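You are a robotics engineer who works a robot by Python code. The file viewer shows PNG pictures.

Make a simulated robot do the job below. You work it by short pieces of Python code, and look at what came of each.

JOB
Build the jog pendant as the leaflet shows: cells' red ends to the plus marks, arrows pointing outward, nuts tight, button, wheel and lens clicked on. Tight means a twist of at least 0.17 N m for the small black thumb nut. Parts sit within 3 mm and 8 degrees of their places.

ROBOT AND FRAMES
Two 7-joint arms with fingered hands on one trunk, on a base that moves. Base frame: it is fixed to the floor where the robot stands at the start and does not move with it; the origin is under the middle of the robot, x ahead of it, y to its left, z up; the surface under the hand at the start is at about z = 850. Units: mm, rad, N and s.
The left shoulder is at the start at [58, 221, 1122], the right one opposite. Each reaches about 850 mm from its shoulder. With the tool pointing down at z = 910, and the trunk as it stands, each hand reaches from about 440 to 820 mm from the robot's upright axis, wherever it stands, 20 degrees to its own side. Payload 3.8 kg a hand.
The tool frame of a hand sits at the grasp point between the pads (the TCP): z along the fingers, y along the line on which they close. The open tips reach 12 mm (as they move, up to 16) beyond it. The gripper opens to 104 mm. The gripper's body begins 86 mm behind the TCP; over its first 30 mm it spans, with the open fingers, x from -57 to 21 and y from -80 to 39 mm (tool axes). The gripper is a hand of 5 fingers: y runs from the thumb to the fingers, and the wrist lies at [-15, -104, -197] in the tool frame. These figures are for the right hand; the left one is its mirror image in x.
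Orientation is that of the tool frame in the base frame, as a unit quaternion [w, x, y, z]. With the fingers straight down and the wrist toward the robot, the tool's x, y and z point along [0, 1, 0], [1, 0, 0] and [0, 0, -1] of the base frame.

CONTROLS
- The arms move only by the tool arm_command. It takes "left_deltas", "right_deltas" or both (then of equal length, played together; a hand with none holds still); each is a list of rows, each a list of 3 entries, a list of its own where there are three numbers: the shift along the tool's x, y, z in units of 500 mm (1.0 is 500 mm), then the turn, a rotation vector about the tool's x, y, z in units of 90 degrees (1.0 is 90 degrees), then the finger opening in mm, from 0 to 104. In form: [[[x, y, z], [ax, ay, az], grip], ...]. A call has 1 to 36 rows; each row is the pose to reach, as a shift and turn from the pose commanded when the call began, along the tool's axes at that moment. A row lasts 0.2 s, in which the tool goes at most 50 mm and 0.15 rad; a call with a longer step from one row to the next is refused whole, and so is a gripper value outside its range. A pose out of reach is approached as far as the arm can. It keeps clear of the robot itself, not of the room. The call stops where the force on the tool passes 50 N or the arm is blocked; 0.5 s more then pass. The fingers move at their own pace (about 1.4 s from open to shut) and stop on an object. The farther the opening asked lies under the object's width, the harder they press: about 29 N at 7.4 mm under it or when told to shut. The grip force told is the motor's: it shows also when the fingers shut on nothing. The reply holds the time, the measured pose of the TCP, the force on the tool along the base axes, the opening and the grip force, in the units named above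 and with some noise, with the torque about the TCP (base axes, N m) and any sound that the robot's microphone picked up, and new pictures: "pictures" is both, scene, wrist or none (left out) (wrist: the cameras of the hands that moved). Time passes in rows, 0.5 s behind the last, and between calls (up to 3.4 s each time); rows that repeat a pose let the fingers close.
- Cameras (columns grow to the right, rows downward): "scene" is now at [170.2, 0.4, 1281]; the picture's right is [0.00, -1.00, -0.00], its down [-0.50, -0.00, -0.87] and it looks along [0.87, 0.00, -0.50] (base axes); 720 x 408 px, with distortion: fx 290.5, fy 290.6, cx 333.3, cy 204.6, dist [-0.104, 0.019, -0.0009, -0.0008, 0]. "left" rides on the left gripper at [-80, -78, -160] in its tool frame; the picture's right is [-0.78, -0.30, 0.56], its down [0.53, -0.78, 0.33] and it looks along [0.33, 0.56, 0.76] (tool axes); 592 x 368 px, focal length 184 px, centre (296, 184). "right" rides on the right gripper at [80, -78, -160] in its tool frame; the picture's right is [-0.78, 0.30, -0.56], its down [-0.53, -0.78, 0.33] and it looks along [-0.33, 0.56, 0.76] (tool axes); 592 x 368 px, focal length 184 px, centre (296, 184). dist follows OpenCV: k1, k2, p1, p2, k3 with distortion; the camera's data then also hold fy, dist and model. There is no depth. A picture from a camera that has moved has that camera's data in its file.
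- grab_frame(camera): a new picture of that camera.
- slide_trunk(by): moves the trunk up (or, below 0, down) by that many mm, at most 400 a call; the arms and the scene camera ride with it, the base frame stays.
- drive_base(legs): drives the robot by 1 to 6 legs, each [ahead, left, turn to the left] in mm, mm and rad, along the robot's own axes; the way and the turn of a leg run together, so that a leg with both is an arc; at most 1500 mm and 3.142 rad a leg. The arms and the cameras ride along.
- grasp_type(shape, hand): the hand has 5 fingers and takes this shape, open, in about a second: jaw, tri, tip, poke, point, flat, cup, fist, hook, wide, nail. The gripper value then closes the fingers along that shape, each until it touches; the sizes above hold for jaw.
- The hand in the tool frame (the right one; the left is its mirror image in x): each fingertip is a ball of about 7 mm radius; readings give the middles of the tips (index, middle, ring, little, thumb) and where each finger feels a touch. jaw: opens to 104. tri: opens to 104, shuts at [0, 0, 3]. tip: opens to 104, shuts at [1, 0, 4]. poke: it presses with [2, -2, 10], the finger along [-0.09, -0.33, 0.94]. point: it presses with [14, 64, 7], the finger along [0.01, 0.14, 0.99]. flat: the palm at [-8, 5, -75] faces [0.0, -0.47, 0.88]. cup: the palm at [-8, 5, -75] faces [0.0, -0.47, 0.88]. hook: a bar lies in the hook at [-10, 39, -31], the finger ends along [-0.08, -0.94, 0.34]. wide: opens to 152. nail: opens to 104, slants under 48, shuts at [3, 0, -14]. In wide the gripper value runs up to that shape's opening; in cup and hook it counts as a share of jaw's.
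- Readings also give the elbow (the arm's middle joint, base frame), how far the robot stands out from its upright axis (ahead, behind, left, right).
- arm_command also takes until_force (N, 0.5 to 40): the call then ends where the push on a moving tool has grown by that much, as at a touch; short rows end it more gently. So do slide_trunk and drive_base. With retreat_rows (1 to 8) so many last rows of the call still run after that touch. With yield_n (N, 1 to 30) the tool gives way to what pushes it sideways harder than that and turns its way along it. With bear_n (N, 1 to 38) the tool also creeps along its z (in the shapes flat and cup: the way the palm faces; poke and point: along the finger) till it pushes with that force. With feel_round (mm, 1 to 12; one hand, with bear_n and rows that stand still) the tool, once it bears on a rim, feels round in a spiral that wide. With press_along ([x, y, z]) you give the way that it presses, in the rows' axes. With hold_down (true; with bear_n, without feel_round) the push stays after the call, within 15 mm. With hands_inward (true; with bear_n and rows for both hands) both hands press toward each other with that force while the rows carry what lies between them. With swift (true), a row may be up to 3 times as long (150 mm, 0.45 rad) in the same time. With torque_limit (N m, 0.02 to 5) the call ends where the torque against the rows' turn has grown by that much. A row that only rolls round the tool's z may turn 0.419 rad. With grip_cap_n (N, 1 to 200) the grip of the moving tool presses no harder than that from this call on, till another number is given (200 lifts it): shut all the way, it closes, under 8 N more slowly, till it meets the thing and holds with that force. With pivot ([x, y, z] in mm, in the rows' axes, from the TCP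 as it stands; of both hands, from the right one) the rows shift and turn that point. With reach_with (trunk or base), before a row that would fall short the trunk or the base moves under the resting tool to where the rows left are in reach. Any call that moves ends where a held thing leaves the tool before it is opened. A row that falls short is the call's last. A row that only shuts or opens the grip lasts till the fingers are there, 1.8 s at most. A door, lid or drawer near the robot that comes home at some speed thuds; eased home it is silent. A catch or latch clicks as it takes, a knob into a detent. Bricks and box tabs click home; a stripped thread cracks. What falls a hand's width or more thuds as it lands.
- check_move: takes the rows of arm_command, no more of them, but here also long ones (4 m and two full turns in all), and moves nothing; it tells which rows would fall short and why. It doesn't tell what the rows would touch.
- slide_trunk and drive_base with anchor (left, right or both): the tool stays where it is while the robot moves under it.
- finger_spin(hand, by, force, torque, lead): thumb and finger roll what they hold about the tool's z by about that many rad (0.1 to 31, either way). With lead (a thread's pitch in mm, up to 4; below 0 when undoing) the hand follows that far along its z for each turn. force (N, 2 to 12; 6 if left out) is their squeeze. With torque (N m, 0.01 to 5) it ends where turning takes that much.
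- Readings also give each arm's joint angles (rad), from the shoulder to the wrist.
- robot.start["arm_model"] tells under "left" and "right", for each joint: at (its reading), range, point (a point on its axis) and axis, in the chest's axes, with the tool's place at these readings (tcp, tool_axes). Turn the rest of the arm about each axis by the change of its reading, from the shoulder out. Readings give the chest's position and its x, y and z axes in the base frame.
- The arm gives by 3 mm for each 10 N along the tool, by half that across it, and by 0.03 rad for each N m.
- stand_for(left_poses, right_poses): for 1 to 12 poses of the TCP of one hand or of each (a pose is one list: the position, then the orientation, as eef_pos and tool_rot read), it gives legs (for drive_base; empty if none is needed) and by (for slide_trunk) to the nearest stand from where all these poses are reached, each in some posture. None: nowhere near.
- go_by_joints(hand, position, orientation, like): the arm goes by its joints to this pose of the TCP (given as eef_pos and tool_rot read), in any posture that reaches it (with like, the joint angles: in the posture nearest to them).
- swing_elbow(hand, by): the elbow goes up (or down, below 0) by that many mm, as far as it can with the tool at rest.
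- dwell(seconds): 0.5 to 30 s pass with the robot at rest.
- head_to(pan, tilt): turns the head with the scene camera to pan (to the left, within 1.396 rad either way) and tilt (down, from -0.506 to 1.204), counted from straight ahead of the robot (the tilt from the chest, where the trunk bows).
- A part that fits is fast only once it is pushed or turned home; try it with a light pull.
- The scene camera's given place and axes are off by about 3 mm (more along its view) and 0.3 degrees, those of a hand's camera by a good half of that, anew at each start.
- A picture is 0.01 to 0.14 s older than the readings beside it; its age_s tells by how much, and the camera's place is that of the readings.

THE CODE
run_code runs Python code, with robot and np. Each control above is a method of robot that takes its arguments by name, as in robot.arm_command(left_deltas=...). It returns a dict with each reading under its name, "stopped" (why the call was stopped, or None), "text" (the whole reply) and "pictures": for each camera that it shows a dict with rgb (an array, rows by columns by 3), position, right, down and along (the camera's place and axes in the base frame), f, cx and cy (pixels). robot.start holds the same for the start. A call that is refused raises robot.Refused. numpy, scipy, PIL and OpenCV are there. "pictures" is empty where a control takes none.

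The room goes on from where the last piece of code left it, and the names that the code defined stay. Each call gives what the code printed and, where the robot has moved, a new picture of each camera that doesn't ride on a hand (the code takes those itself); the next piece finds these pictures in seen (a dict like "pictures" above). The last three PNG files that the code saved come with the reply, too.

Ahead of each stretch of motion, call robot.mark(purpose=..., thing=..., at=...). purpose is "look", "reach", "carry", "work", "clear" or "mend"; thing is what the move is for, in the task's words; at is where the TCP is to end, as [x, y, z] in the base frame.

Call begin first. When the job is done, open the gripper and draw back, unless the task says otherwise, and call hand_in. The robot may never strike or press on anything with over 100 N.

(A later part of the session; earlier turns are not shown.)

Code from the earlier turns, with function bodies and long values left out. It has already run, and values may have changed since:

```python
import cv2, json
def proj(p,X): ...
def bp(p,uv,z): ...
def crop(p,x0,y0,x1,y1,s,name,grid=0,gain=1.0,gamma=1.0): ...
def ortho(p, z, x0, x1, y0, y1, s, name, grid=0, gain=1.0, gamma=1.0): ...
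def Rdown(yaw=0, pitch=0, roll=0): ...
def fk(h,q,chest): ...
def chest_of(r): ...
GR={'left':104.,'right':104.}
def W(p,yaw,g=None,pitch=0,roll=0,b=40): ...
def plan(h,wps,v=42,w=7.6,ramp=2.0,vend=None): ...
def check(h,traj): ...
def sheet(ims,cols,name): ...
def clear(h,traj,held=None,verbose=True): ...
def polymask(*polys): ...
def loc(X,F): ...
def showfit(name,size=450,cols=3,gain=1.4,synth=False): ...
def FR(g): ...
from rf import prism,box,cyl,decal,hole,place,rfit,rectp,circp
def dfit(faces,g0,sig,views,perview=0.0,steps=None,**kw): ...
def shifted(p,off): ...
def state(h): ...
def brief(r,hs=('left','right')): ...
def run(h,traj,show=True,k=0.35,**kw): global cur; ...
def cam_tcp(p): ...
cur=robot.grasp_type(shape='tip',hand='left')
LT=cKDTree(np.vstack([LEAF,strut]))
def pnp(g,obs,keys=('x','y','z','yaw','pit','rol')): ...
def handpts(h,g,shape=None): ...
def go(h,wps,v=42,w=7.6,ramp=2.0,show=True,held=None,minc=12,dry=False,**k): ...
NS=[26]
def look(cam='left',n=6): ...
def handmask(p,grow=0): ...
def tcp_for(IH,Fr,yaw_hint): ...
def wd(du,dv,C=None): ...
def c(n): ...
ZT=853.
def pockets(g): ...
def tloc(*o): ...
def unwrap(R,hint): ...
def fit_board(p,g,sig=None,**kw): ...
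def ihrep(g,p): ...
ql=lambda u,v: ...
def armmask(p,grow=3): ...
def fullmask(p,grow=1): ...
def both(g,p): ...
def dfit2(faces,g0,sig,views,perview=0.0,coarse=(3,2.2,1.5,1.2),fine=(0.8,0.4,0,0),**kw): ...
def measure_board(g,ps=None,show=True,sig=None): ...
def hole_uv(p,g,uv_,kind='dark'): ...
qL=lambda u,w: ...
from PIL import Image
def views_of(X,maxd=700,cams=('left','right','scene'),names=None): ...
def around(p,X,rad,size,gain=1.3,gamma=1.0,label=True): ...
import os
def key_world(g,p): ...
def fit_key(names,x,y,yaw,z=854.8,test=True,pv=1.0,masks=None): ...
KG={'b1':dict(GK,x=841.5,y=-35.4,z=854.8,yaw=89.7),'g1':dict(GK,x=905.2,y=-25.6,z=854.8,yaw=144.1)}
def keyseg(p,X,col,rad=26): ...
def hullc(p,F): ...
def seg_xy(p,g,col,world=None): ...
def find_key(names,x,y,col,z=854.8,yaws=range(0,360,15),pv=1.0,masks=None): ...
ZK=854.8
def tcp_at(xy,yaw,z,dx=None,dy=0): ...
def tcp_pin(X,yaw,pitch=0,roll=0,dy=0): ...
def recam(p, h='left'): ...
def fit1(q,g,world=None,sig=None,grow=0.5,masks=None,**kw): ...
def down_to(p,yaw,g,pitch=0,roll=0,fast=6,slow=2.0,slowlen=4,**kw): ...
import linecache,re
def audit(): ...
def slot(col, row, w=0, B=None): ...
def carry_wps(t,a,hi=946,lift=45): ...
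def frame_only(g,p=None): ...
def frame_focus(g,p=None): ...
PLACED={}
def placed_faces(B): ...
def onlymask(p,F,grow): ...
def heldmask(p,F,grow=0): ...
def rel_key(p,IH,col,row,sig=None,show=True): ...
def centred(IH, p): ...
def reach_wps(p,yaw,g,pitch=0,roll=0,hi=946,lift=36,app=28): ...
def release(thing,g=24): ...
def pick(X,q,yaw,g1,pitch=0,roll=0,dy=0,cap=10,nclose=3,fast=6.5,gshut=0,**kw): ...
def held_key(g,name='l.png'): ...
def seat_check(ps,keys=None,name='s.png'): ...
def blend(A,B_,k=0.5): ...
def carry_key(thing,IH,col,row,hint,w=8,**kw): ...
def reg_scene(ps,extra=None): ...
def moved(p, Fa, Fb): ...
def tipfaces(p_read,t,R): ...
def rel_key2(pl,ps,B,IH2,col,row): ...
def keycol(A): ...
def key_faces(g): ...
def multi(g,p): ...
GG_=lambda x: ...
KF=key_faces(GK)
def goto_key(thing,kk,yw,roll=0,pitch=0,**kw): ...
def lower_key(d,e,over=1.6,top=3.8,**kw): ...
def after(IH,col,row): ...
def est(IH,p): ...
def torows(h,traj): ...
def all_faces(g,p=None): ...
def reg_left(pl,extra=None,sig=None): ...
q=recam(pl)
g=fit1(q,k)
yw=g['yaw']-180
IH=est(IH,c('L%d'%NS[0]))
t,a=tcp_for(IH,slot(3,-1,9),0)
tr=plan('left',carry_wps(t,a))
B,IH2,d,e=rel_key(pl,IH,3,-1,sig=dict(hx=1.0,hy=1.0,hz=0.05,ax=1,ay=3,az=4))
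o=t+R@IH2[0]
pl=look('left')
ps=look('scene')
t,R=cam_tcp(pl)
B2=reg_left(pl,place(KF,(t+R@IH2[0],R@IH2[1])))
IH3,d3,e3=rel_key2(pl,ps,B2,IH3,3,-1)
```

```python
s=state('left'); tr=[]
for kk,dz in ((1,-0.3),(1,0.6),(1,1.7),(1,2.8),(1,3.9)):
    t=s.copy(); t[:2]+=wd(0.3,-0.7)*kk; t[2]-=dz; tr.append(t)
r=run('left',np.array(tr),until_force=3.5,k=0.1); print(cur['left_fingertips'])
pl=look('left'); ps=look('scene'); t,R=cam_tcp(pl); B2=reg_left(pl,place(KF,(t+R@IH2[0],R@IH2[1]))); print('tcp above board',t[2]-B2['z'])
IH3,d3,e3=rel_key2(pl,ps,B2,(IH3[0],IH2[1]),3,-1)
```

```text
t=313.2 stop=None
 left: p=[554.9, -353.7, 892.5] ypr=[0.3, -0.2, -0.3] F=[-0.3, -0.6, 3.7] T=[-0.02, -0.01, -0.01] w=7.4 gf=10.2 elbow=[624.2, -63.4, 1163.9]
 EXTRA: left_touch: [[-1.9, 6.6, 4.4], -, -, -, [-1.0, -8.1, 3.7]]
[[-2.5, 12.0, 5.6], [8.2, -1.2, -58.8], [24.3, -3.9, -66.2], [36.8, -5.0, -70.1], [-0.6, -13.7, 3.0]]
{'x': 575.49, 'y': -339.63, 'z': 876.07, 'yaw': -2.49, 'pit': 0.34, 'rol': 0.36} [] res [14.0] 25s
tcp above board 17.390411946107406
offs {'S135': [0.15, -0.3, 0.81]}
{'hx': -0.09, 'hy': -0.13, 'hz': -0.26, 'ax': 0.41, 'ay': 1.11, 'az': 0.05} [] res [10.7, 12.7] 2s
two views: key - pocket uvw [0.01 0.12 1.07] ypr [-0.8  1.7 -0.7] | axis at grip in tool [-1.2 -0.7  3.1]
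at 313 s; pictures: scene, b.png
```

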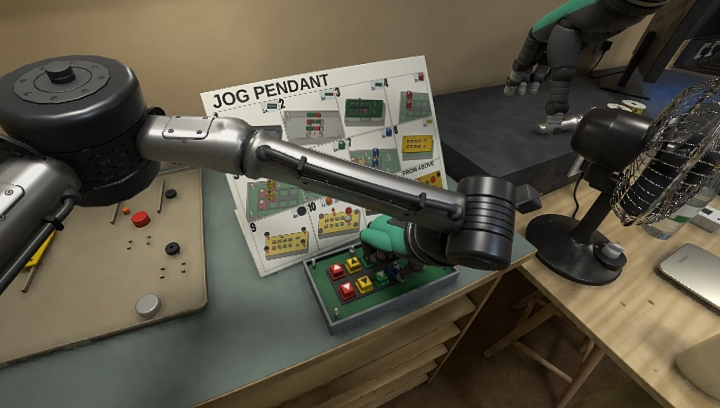

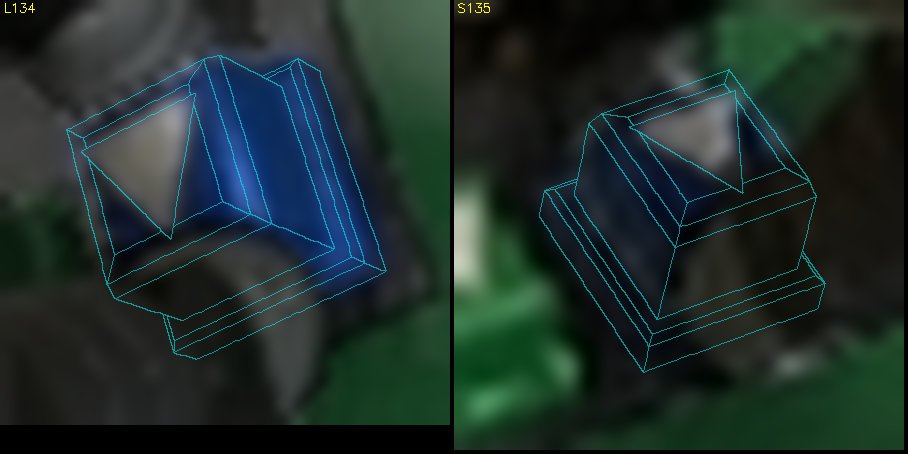

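```python
PLACED['b2']=(3,-1)
print([(n,round(float(s_),2)) for s_,n,uv in views_of([937,270,866])[:24]])
ims=[ortho(c(n),866,815,1065,190,350,2.6,None,grid=20,gain=1.0) for n in ('L51','L82','L89')]
sheet(ims,3,'a.png')
sheet([crop(c(n),0,0,592,368,1.2,None,gain=1.2) for n in ('L82','L89','L74','L127')],2,'b.png')
```

```text
[('L84', 1.34), ('L82', 1.21), ('L129', 0.93), ('L127', 0.86), ('L74', 0.84), ('L51', 0.74), ('L52', 0.74), ('L53', 0.71), ('L54', 0.71), ('L49', 0.69), ('L91', 0.6), ('L44', 0.59), ('L45', 0.59), ('L4', 0.58), ('L5', 0.58), ('L39', 0.57), ('L38', 0.57), ('L89', 0.57), ('L43', 0.55), ('L37', 0.54), ('L3', 0.5), ('L29', 0.47), ('L30', 0.47), ('L27', 0.44)]
at 313 s; pictures: a.png, b.png
```

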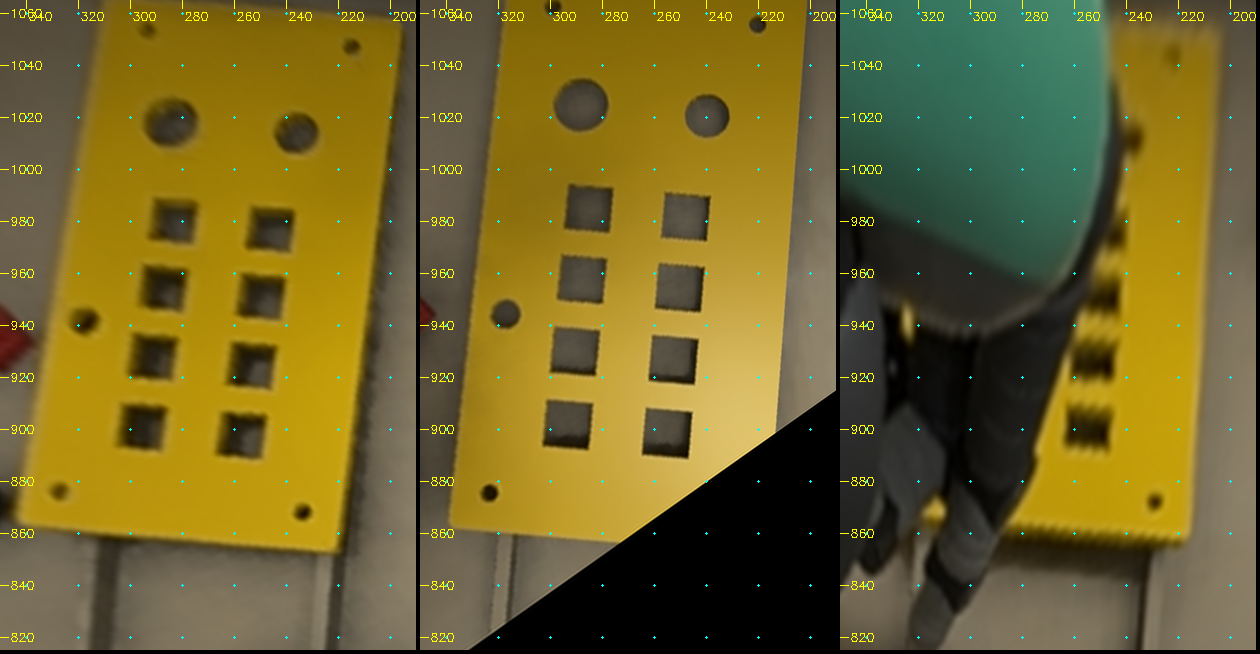

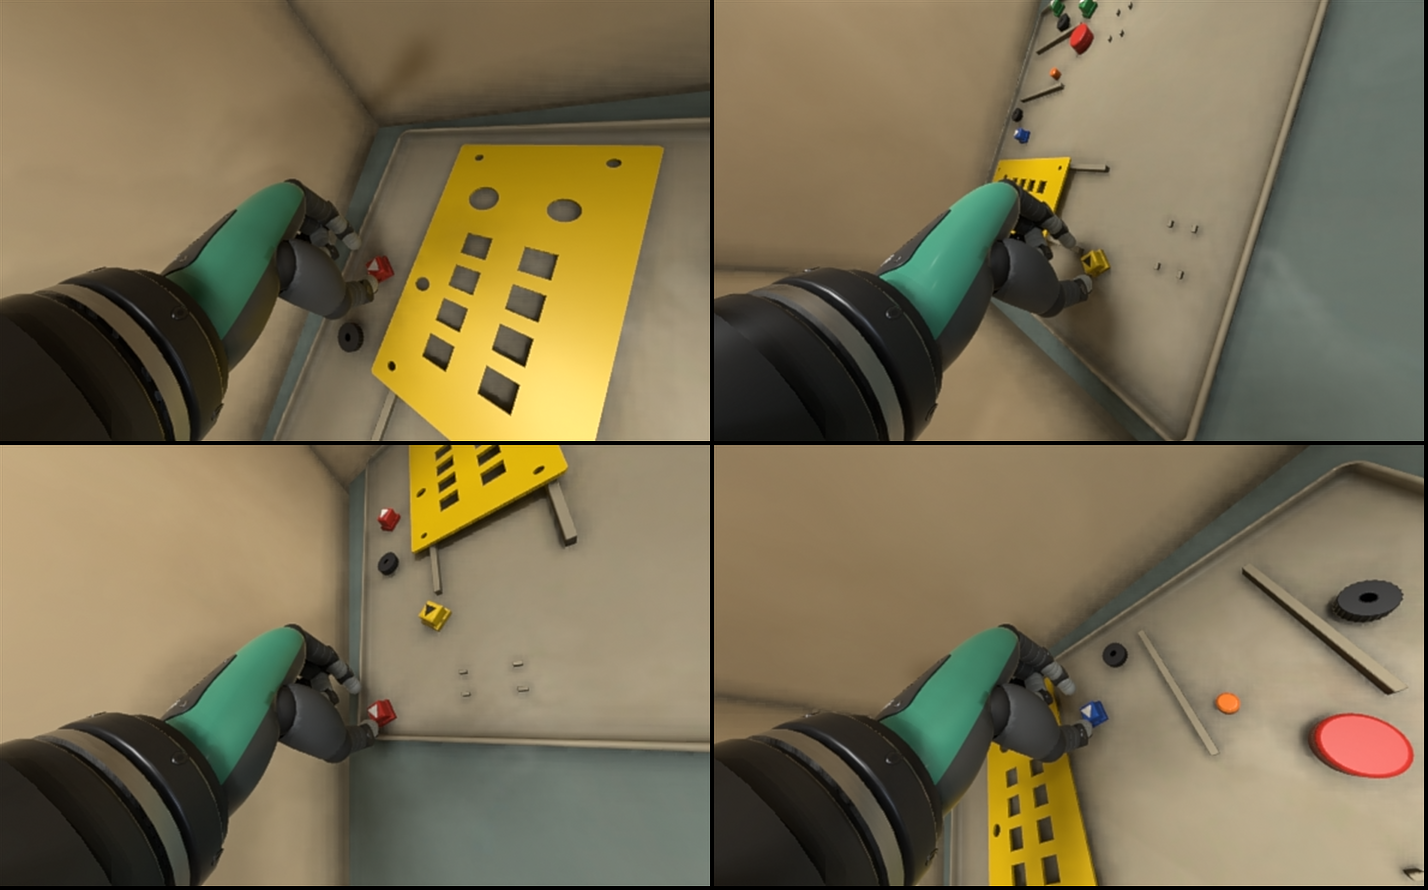

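```python
GP=dict(L=220,W=120,t=3,cr=2,ks=18,ku=-26,kv=0,pu=28,pv=38,hr=3.4,h0u=-96,h0v=46,h1u=96,h1v=41.6,bu=56.8,bv=25.9,br=10.3,wu=56.8,wv=-24,wr=8.5,lu=-27.7,lv=47,lr=5.6)
def plate_holes(g):
    Hs=[('k%d'%i,rectp(u,v,g['ks'],g['ks'])) for i,(u,v) in enumerate(pockets(g))]
    Hs+=[('s%d'%i,circp(u,v,g['hr'],14)) for i,(u,v) in enumerate([(g['h0u'],-g['h0v']),(g['h0u'],g['h0v']),(g['h1u'],g['h1v']),(g['h1u'],-g['h1v'])])]
    Hs+=[(n,circp(g[n+'u'],g[n+'v'],g[n+'r'],20)) for n in 'bwl']; return Hs
def plate_faces(g):
    a,b,ch=g['L']/2,g['W']/2,g['cr']; P=[(-a+ch,-b),(a-ch,-b),(a,-b+ch),(a,b-ch),(a-ch,b),(-a+ch,b),(-a,b-ch),(-a,-b+ch)]
    F=prism(P,-g['t'],0,'plate','pl')
    for n,P in plate_holes(g): F+=hole(P,0,-g['t'],'wall','h'+n,'thru')
    return F
def plate_world(g,p): return place(plate_faces(g),FR(g))
gp=dict(GP,x=965,y=266,z=865,yaw=85,pit=2.4,rol=0)
p82=c('L82'); p51=c('L51')
def px(p,z,x,y): return proj(p,np.array([x,y,z],float))
obs=[(p82,(-96,46,0),px(p82,866,875.5,323.3)),(p82,(96,41.6,0),px(p82,866,1062,299)),(p82,(96,-41.6,0),px(p82,866,1055.5,220.3)),(p82,(56.8,-24,0),px(p82,866,1020.5,239.6)),(p82,(-27.7,47,0),px(p82,866,944.3,317)),
     (p51,(-96,46,0),px(p51,866,876,327)),(p51,(-96,-46,0),px(p51,866,868,233.5)),(p51,(96,-41.6,0),px(p51,866,1047,215)),(p51,(56.8,25.9,0),px(p51,866,1018,284.3))]
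gp=pnp(gp,obs)
vs=[c(n) for n in ('L82','L51','L74','L127','L44')]; mk={p['name']:handmask(p,2) for p in vs if 'read' in p}
mk['L44']=polymask([(0,235),(85,218),(135,222),(200,168),(240,147),(262,150),(300,200),(250,250),(186,368),(0,368)])
gp=dfit2(plate_world,gp,dict(x=2,y=2,z=2,yaw=1,pit=1,rol=1),vs,perview=1.0,masks=mk,steps=dict(yaw=.15,pit=.15,rol=.2),ss=4)
showfit('a.png',460,3,1.1)
```

```text
pnp {'x': 967.4, 'y': 268.7, 'z': 863.2, 'yaw': 85.0, 'pit': 2.9, 'rol': -0.2} 1.45
{'x': 967.24, 'y': 267.3, 'z': 863.64, 'yaw': 85.03, 'pit': 3.23, 'rol': 0.1} [-0.33  0.04 -0.07 -0.66 -0.24  0.08  0.81 -0.03  0.1  -0.29  0.37 -0.38  0.57 -0.13  0.35] res [13.2, 16.4, 19.6, 13.4, 20.7] 14s
offs {'L82': [0.89, 0.83, 0.55], 'L51': [-1.65, 1.03, 0.76], 'L74': [0.41, 0.33, 0.29], 'L127': [0.05, 0.38, 0.88], 'L44': [0.25, -2.92, -2.37]}
at 313 s; pictures: a.png
```

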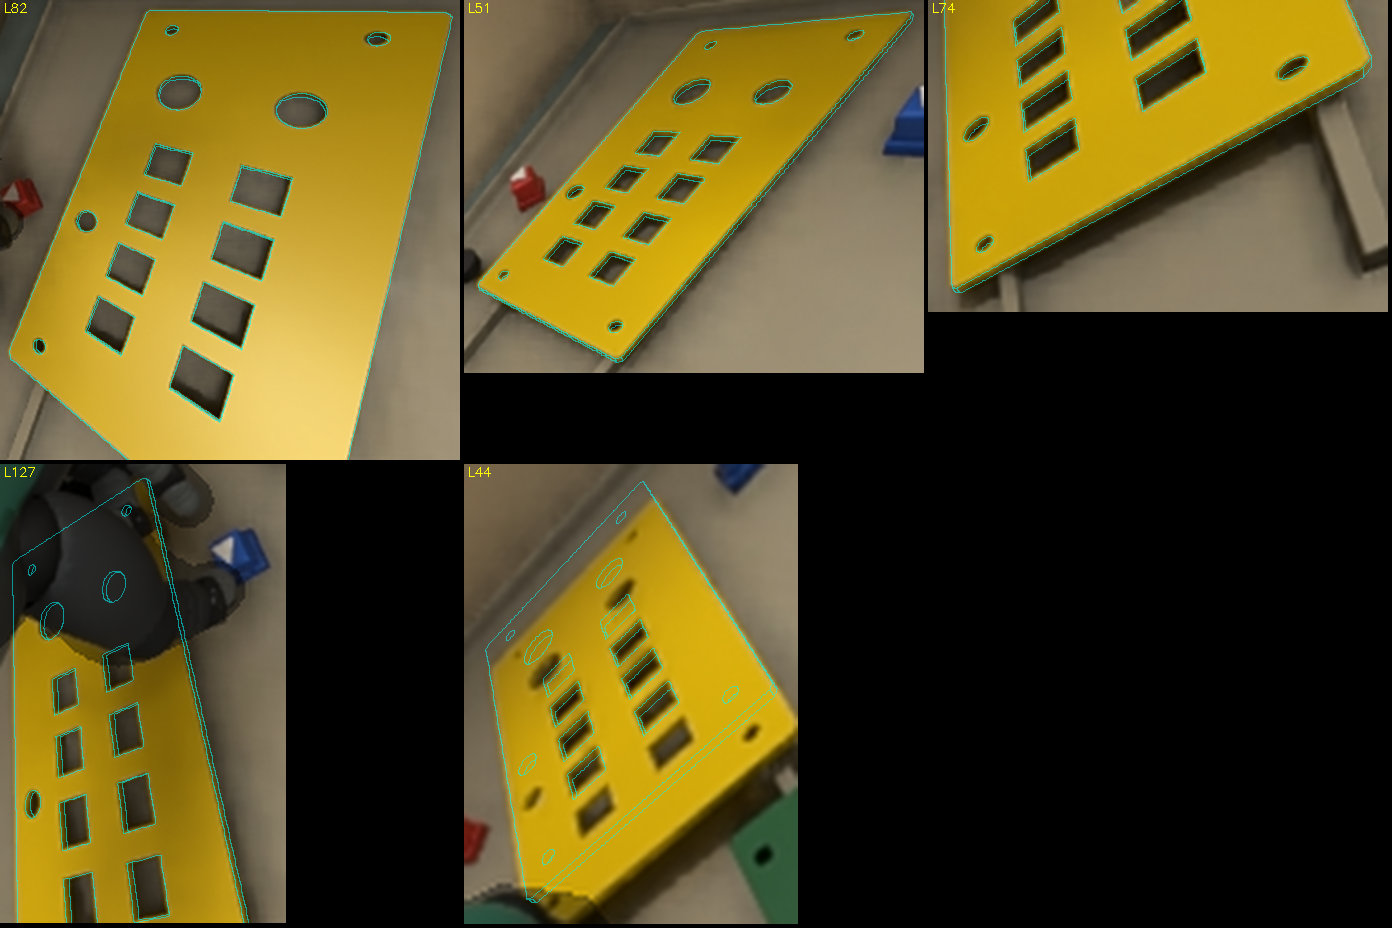

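```python
ims=[]
for n in ('S0','L4','L39','L43','L45','L49','S50','L51','S75','S128'):
    o=ortho(c(n),866,790,1090,180,380,1.4,None,gain=1.1)
    X=FR(gp)[0]+np.array([[-110,-60,0],[110,-60,0],[110,60,0],[-110,60,0]])@FR(gp)[1].T
    uv=proj(c(n),X); Y=np.array([bp(c(n),u_,866) if False else X[i] for i,u_ in enumerate(uv)])
    cv2.polylines(o,[np.int32(np.c_[(380-Y[:,1])*1.4,(1090-Y[:,0])*1.4])],True,(0,255,255),1); cv2.putText(o,n,(4,16),0,0.6,(255,0,0),2); ims.append(o)
sheet(ims,5,'a.png')
```

```text
at 313 s; pictures: a.png
```

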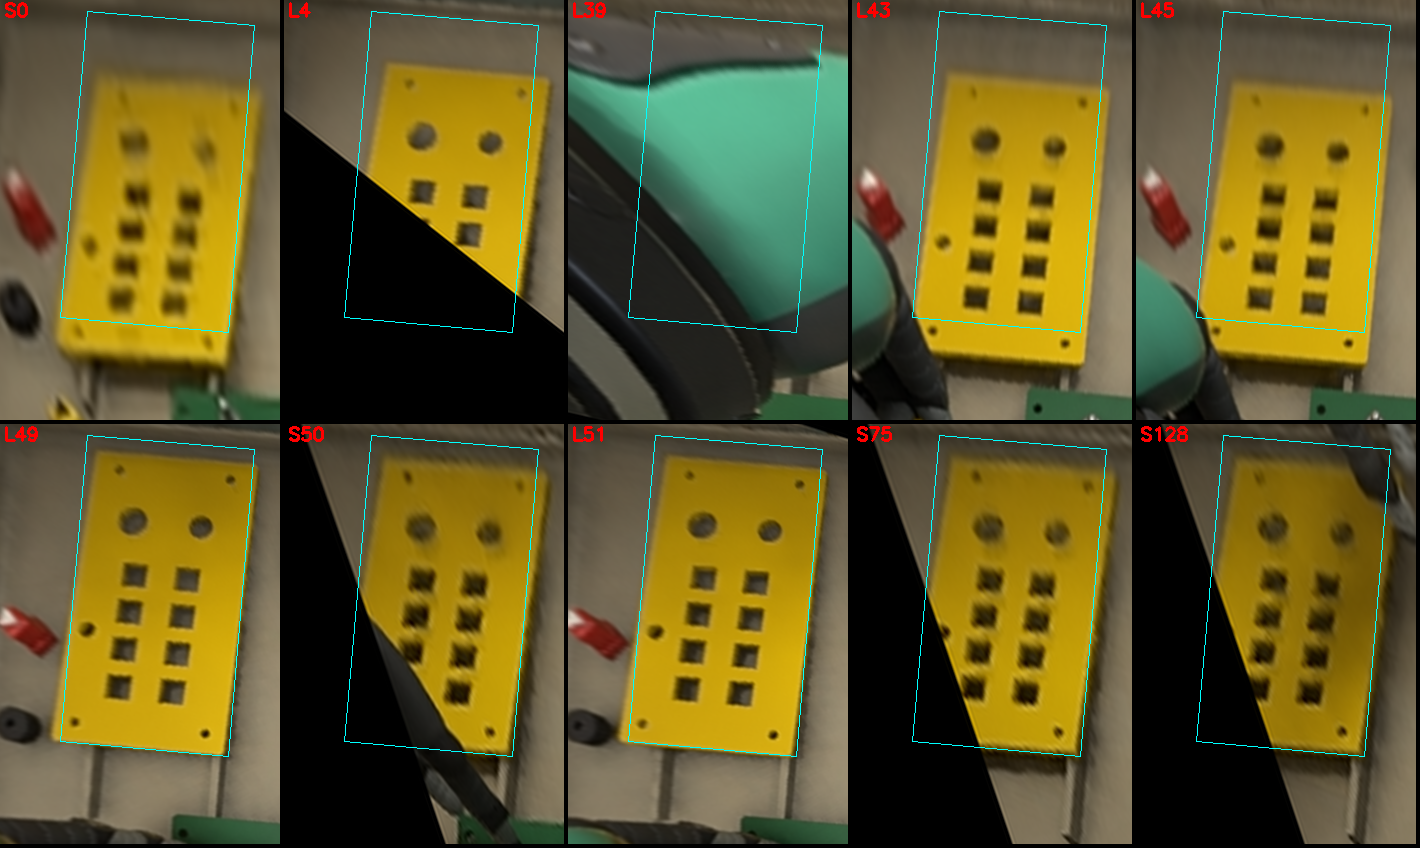

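```python
vs=[shifted(c(n),dfit.off.get(n,np.zeros(3))) for n in ('L82','L51','L74','L127')]+[c('L84')]; mk={p['name']:handmask(c(p['name']),2) for p in vs if 'read' in p}
gp=dfit(plate_world,gp,dict(x=1,y=1,z=1,yaw=.5,pit=.5,rol=.5),vs,perview=0.8,masks=mk,steps=dict(yaw=.15,pit=.15,rol=.2),ss=4,extras=(1.2,0.6,0))
vs=[shifted(p,dfit.off[p['name']]) for p in vs]
gp=dfit(plate_world,gp,dict(x=1,y=1,z=1,yaw=.5,pit=.5,rol=.5,L=1,W=1,t=1,ks=1,ku=1,kv=.5,hr=.5,br=1,wr=1,lr=1,bu=1,bv=1,wu=1,wv=1,lu=1,lv=1,h1v=1,h0v=1),vs,perview=0.5,masks=mk,steps=dict(yaw=.15,pit=.15,rol=.2),ss=5,extras=(0.5,0,0,0))
showfit('a.png',460,3,1.1)
```

```text
{'x': 967.44, 'y': 267.47, 'z': 863.79, 'yaw': 84.97, 'pit': 3.22, 'rol': 0.07} [-0.21 -0.18 -0.19 -0.17 -0.15 -0.17  0.02 -0.25 -0.1  -0.2  -0.15 -0.16  0.69  0.84  0.71] res [13.3, 16.5, 19.7, 13.5, 15.1] 15s
{'x': 967.58, 'y': 267.63, 'z': 863.54, 'yaw': 84.98, 'pit': 3.14, 'rol': 0.13, 'L': 219.97, 'W': 120.26, 't': 2.52, 'ks': 17.88, 'ku': -25.98, 'kv': 0.02, 'hr': 3.32, 'br': 10.72, 'wr': 8.76, 'lr': 5.67, 'bu': 56.89, 'bv': 26.0, 'wu': 56.89, 'wv': -24.02, 'lu': -28.03, 'lv': 46.99, 'h1v': 41.06, 'h0v': 45.96} [-0.15 -0.13  0.05  0.21  0.22 -0.09  0.14 -0.19  0.1  -0.1   0.29 -0.14 -0.06 -0.15  0.01] res [12.7, 16.1, 19.2, 13.0, 13.1] 50s
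at 313 s; pictures: a.png
```

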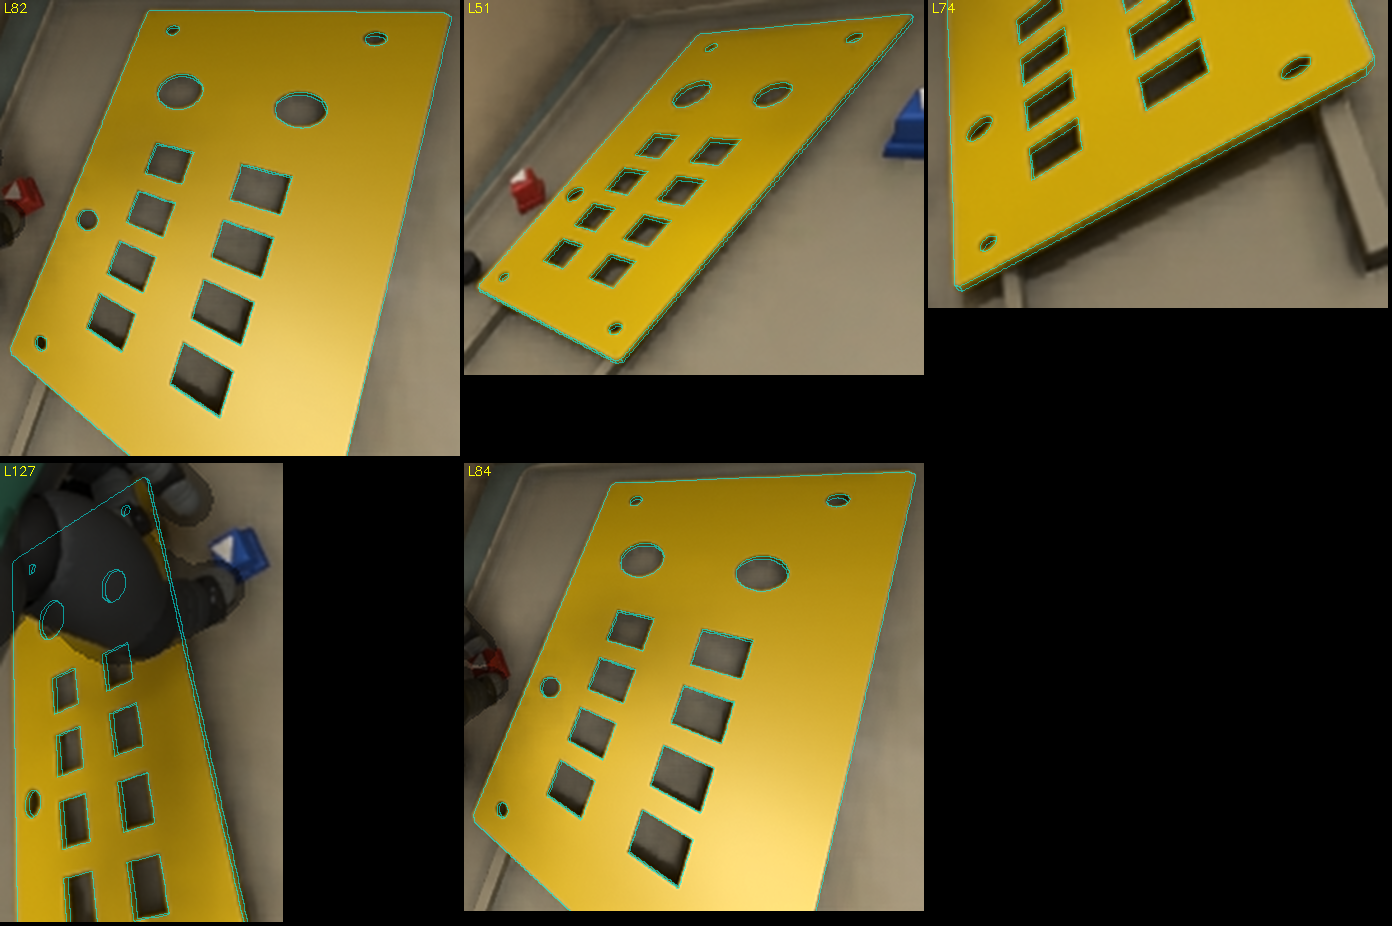

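```python
print(os.listdir('pics')[:10],len(os.listdir('pics')))
sheet([crop(c(n),150,90,450,330,1.55,None,gain=1.7,gamma=0.8) for n in ('L6','L7','L8','L9','L10','L11','L12','L13','L14')],3,'a.png')
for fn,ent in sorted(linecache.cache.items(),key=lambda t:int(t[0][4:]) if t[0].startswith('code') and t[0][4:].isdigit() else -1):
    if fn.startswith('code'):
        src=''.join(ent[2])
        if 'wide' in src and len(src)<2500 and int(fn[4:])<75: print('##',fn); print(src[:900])
```

```text
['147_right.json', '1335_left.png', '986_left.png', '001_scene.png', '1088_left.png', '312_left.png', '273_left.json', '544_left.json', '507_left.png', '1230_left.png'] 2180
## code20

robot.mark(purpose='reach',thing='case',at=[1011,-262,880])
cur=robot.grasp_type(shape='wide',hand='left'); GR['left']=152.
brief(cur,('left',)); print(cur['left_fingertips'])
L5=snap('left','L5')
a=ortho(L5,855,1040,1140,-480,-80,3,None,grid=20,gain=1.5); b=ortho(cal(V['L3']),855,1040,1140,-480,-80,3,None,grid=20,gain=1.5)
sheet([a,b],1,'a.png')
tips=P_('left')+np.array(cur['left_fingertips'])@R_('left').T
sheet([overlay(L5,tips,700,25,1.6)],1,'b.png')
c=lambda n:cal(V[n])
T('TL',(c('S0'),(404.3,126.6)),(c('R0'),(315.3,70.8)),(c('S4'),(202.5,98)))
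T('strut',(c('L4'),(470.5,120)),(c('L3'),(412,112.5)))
at 313 s; pictures: a.png
```

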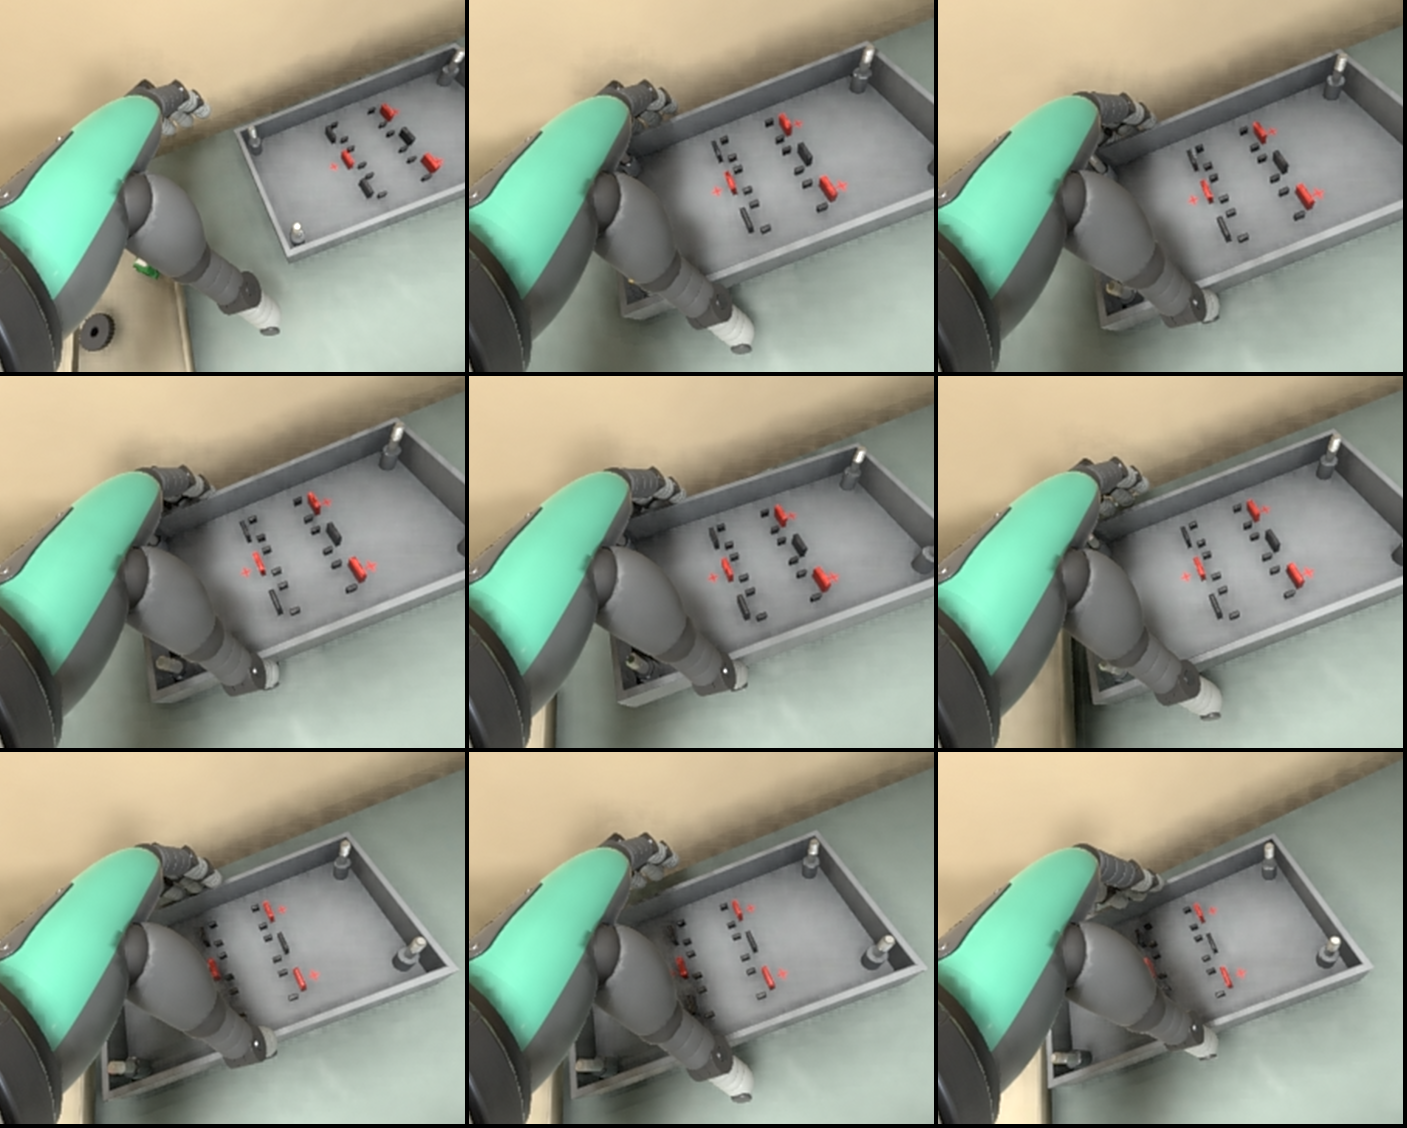

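```python
print(robot.start['arm_model']['left']['range']); print(LT.data.shape,LT.data.min(0),LT.data.max(0),ZT)
print(cur['left_joint angles'])
```

```text
[[-1.15192, 2.96706], [-0.40143, 2.56563], [-2.56563, 2.56563], [0.03491, 2.51327], [-2.86234, 2.86234], [-2.00713, 2.00713], [-3.00197, 3.00197]]
(2109, 3) [ 659. -583.  854.] [ 844.75 -157.7  1116.5 ] 853.0
[1.915, 0.113, -1.789, 1.827, 1.18, -1.74, 2.244]
at 313 s; pictures: none, as the robot has not moved
```

```python
import heapq,itertools
U0=-16
def plate_pts(u0=U0):
    P=[(u,v) for u in np.linspace(-110,110,12) for v in(-60,60)]+[(u,v) for u in(-110,110) for v in(-30,0,30)]
    return np.array([(-(u-u0),v,2.) for u,v in P])
HP=plate_pts(); Hw,Hwr=handpts('left',120,'wide')
SH=fk('left',cur['left_joint angles'],chest_of(cur))[2][1]; print(SH)
def node_ok(x,y,z,yw):
    R=Rdown(yw,0,0); t=np.array([x,y,z],float); wr=t+R@[15,-104,-197]
    if np.linalg.norm(wr-SH)<264: return False
    if yw>np.degrees(np.arctan2(wr[1]-SH[1],wr[0]-SH[0]))+100: return False
    return LT.query(t+HP@R.T)[0].min()>30 and (LT.query(t+Hw@R.T)[0]-Hwr).min()>25
xs=range(520,961,20); ys=range(-320,281,20); zs=(940,970,1000,1030); yws=range(0,91,10)
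OK={n for n in itertools.product(xs,ys,zs,yws) if node_ok(*n)}; print(len(OK))
def search(a,b):
    pq=[(0,a,None)]; seen={}
    steps=[s_ for s_ in itertools.product((-40,-20,0,20,40),(-40,-20,0,20,40),(-30,0,30),(-10,0,10)) if any(s_)]
    while pq:
        d_,n,par=heapq.heappop(pq)
        if n in seen: continue
        seen[n]=par
        if n==b: break
        for s_ in steps:
            m=tuple(a_+b_ for a_,b_ in zip(n,s_))
            if m in OK and m not in seen: heapq.heappush(pq,(d_+np.linalg.norm([s_[0],s_[1],s_[2]*1.3,s_[3]*3]),m,n))
    path=[]; n=b
    while n is not None: path.append(n); n=seen[n]
    return path[::-1],d_
print((940,260,940,80) in OK,(580,-320,940,0) in OK)
path,dd=search((940,260,940,80),(580,-320,940,0)); print(dd,path)
```

```text
[ 369.64   79.45 1118.27]
9786
True True
862.3903579375061 [(940, 260, 940, 80), (900, 220, 940, 70), (860, 180, 970, 60), (820, 140, 1000, 50), (780, 100, 1030, 40), (760, 80, 1030, 40), (740, 60, 1030, 40), (720, 40, 1030, 40), (700, 20, 1030, 40), (680, 0, 1030, 40), (660, -20, 1030, 40), (640, -40, 1030, 40), (620, -60, 1030, 40), (600, -100, 1030, 30), (580, -140, 1000, 20), (580, -180, 970, 10), (580, -220, 940, 0), (580, -240, 940, 0), (580, -260, 940, 0), (580, -280, 940, 0), (580, -300, 940, 0), (580, -320, 940, 0)]
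at 313 s; pictures: none, as the robot has not moved
```

```python
GP.update(L=220,W=120,t=2.6,ks=17.9,ku=-26,kv=0,hr=3.4,br=10.8,wr=8.8,lr=5.7,bu=57,bv=26,wu=57,wv=-24,lu=-28,lv=47,h1v=41.1,h0v=46)
gp=dict(gp,**GP)
s=state('left'); p=FR(gp)[0]+FR(gp)[1]@[U0,0,0]; p[2]=900; yw=gp['yaw']
wps=[W(s[:3]+[0,0,36],s[3],b=16),W([622,-190,946],4,b=60),W([712,-68,946],16,b=60),W([830,120,935],52,b=80),W(p+[-8,-10,10],yw-3,b=20),W(p,yw)]
tr=plan('left',wps); print(check('left',tr)); o=clear('left',tr); assert o[:,:4].min()>18
release('second blue key',22)
robot.mark(purpose='reach',thing='yellow plate',at=[float(p[0]),float(p[1]),864.0])
r=go('left',wps)
cur=robot.grasp_type(shape='wide',hand='left'); GR['left']=152.; brief(cur,('left',)); print(cur['left_fingertips'])
pl=look('left'); ps=look('scene')
Image.fromarray(crop(pl,100,0,592,368,2.4,None,gain=1.2)).save('l.png')
seat_check(ps)
```

```text
every row is in reach
min clear: leaf-hand, leaf-arm, backwall, leftwall, table, [ikerr max], held: leaf, wall, table [ 37. 146.  49. 113.  37.   0.] ikmax 0.0 argmin [ 7 11 20 14 20  0] n 21 elbow end [ 610.  247. 1134.]
open 26.6 [-1.7, -1.2, 2.8] [[1.1, 33.2, -12.7], None, None, None, None] None
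t=319.4 stop=None
 left: p=[951.4, 270.2, 901.0] ypr=[85.2, -0.0, 0.0] F=[0.4, -0.4, -0.9] T=[0.01, 0.03, 0.01] w=19.7 gf=0.0 elbow=[610.7, 246.3, 1134.9]
t=320.3 stop=None
 left: p=[951.5, 269.9, 901.0] ypr=[85.1, -0.1, -0.1] F=[-1.1, 0.4, 0.2] T=[0.0, 0.01, 0.0] w=145.9 gf=0.0 elbow=[609.2, 247.8, 1137.5]
[[-4.0, 79.8, -10.7], [11.1, 79.7, -11.1], [28.7, 73.6, -12.7], [45.8, 68.9, -29.5], [1.8, -81.3, -12.2]]
offs {'S137': [0.47, -0.33, 0.32]}
r1 uv [0.1 0.9] ypr [ 0.2 -0.2  0.4]
r2 uv [0.1 1.3] ypr [ 1.1  0.7 -0.5]
y1 uv [0.4 0.7] ypr [ 0.7  0.7 -0.5]
y2 uv [0.3 1.4] ypr [1.3 1.2 1.6]
g1 uv [0.  0.6] ypr [-0.6  0.3  0.6]
g2 uv [0.6 0.8] ypr [-0.8  1.1 -0.9]
b1 uv [0.4 1. ] ypr [-0.7  1.  -1.5]
b2 uv [0.3 0.1] ypr [-0.7 -0.4  2.3]
at 320 s; pictures: scene, l.png, s.png
```

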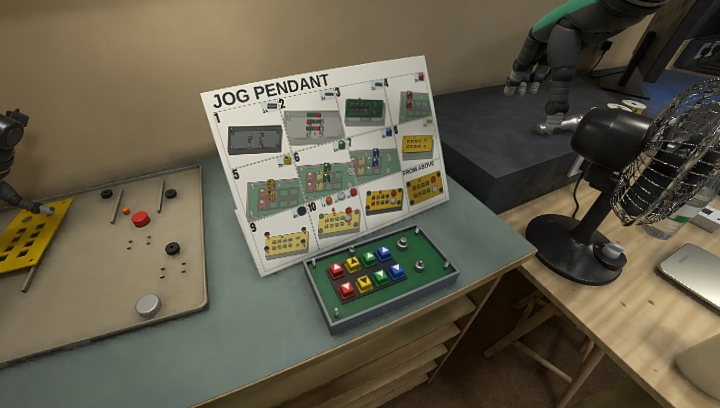

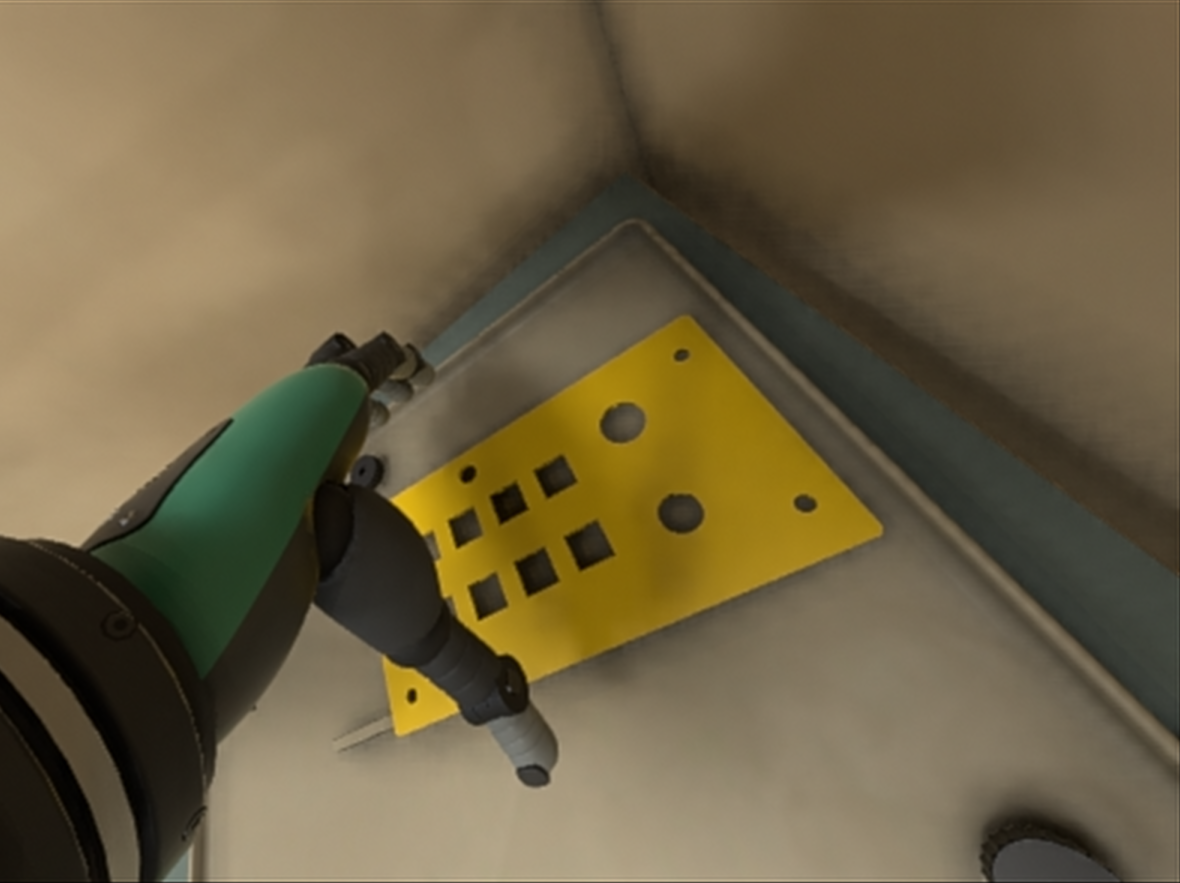

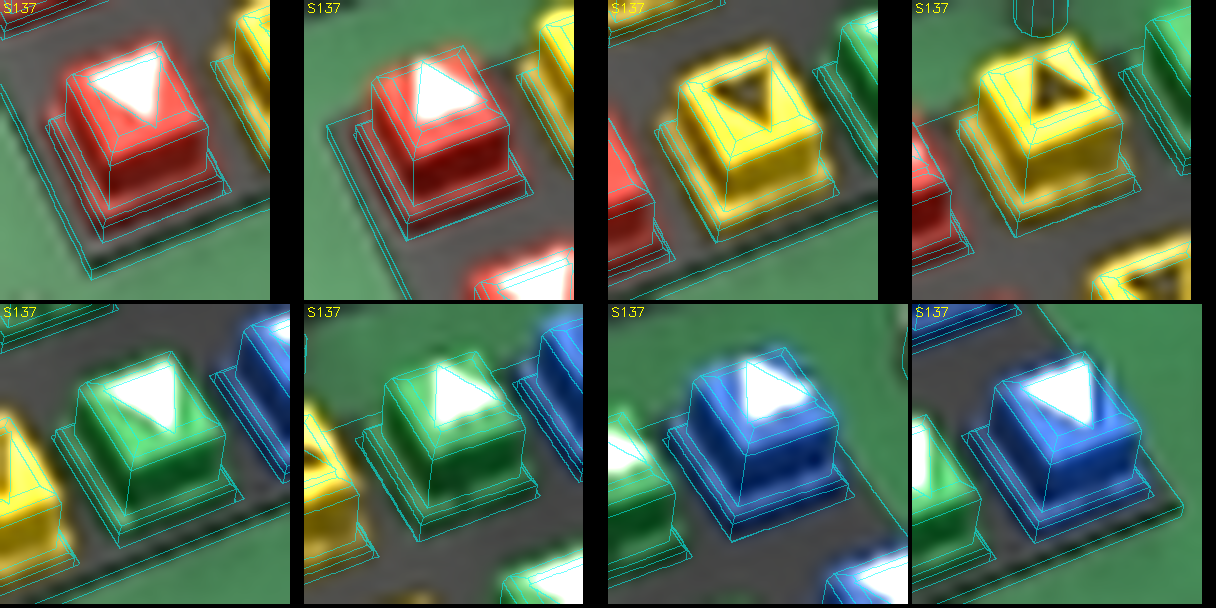

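```python
MW=polymask([(0,235),(85,218),(135,222),(190,170),(215,158),(250,158),(272,178),(268,205),(240,215),(232,245),(275,255),(300,300),(312,325),(335,350),(335,398),(300,398),(280,365),(250,345),(215,305),(192,295),(186,368),(0,368)])
def widemask(p,grow=0):
    t,R=cam_tcp(p); tips=np.array(p['read']['left_fingertips']); uv=proj(p,t+tips@R.T); m=np.zeros((368,592),np.uint8)
    def cap(*S):
        for (a,ra),(b,rb) in zip(S[:-1],S[1:]):
            for k in np.linspace(0,1,14):
                q=np.array(a)*(1-k)+np.array(b)*k; cv2.circle(m,(int(q[0]*4),int(q[1]*4)),int((ra*(1-k)+rb*k+grow)*4),1,-1,8,2)
    th=uv[4]; cap(((248,226),28),(np.array((248,226))*0.62+0.38*th,25),(np.array((248,226))*0.25+0.75*th+[-3,0],16),(th,12))
    for i in range(4): cap(((240,160),14),(np.array((240,155))*0.4+0.6*uv[i]+[0,-5],10),(uv[i],8))
    cv2.fillPoly(m,[np.int32([(0,235),(85,218),(135,222),(200,168),(240,147),(256,165),(250,200),(235,245),(192,295),(186,368),(0,368)])],1)
    return m>0
def fit_plate(p,g,sig=None,extras=(1.5,0.8,0.3,0,0),mask=None,**kw):
    m=widemask(c(p['name']),1) if p['cam']=='left' else armmask(p)
    if mask is not None: m=m|mask
    return dfit(plate_world,g,sig or dict(x=2,y=2,z=2,yaw=1,pit=1,rol=1),[p],masks={p['name']:m},steps=dict(yaw=.15,pit=.15,rol=.2),ss=4,extras=extras,**kw)
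g=fit_plate(pl,gp); showfit('a.png',700,1,1.2); t,R=cam_tcp(pl); print('tcp in plate',loc(t,FR(g)).round(2))
s=state('left'); tgt=FR(g)[0]+FR(g)[1]@[U0,0,0]; dxy=(tgt-t)[:2]
r=down_to(np.r_[s[:2]+dxy,s[2]-24],g['yaw'],132,fast=8,slow=4,slowlen=4); print(cur['left_fingertips'])
pl=look('left'); g=fit_plate(pl,g); t,R=cam_tcp(pl); print('tcp in plate',loc(t,FR(g)).round(2)); print(np.array([loc(t+R@np.array(x_),FR(g)) for x_ in cur['left_fingertips']]).round(1))
Image.fromarray(crop(pl,180,100,480,368,3.6,None,gain=1.3)).save('l.png')
```

```text
{'x': 966.79, 'y': 268.2, 'z': 864.26, 'yaw': 84.96, 'pit': 3.1, 'rol': -0.03} [] res [9.3] 4s
tcp in plate [-15.77   1.27  35.92]
t=321.7 stop=None
 left: p=[949.8, 268.5, 876.8] ypr=[85.1, -0.1, -0.0] F=[0.8, -0.1, 0.2] T=[0.0, 0.0, 0.02] w=131.2 gf=0.1 elbow=[611.1, 249.1, 1129.0]
[[-6.2, 70.7, -5.9], [10.9, 72.3, -4.7], [27.7, 73.2, -8.0], [43.3, 67.8, -27.5], [0.9, -72.7, -6.0]]
{'x': 966.57, 'y': 267.98, 'z': 863.55, 'yaw': 84.91, 'pit': 2.97, 'rol': -0.29} [] res [9.3] 5s
tcp in plate [-16.43   0.06  12.04]
[[-10.7  70.7  18.6]
 [-27.7  72.3  16.5]
 [-44.6  73.2  19. ]
 [-61.2  67.7  37.6]
 [-17.5 -72.7  17.6]]
at 322 s; pictures: scene, a.png, l.png
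```

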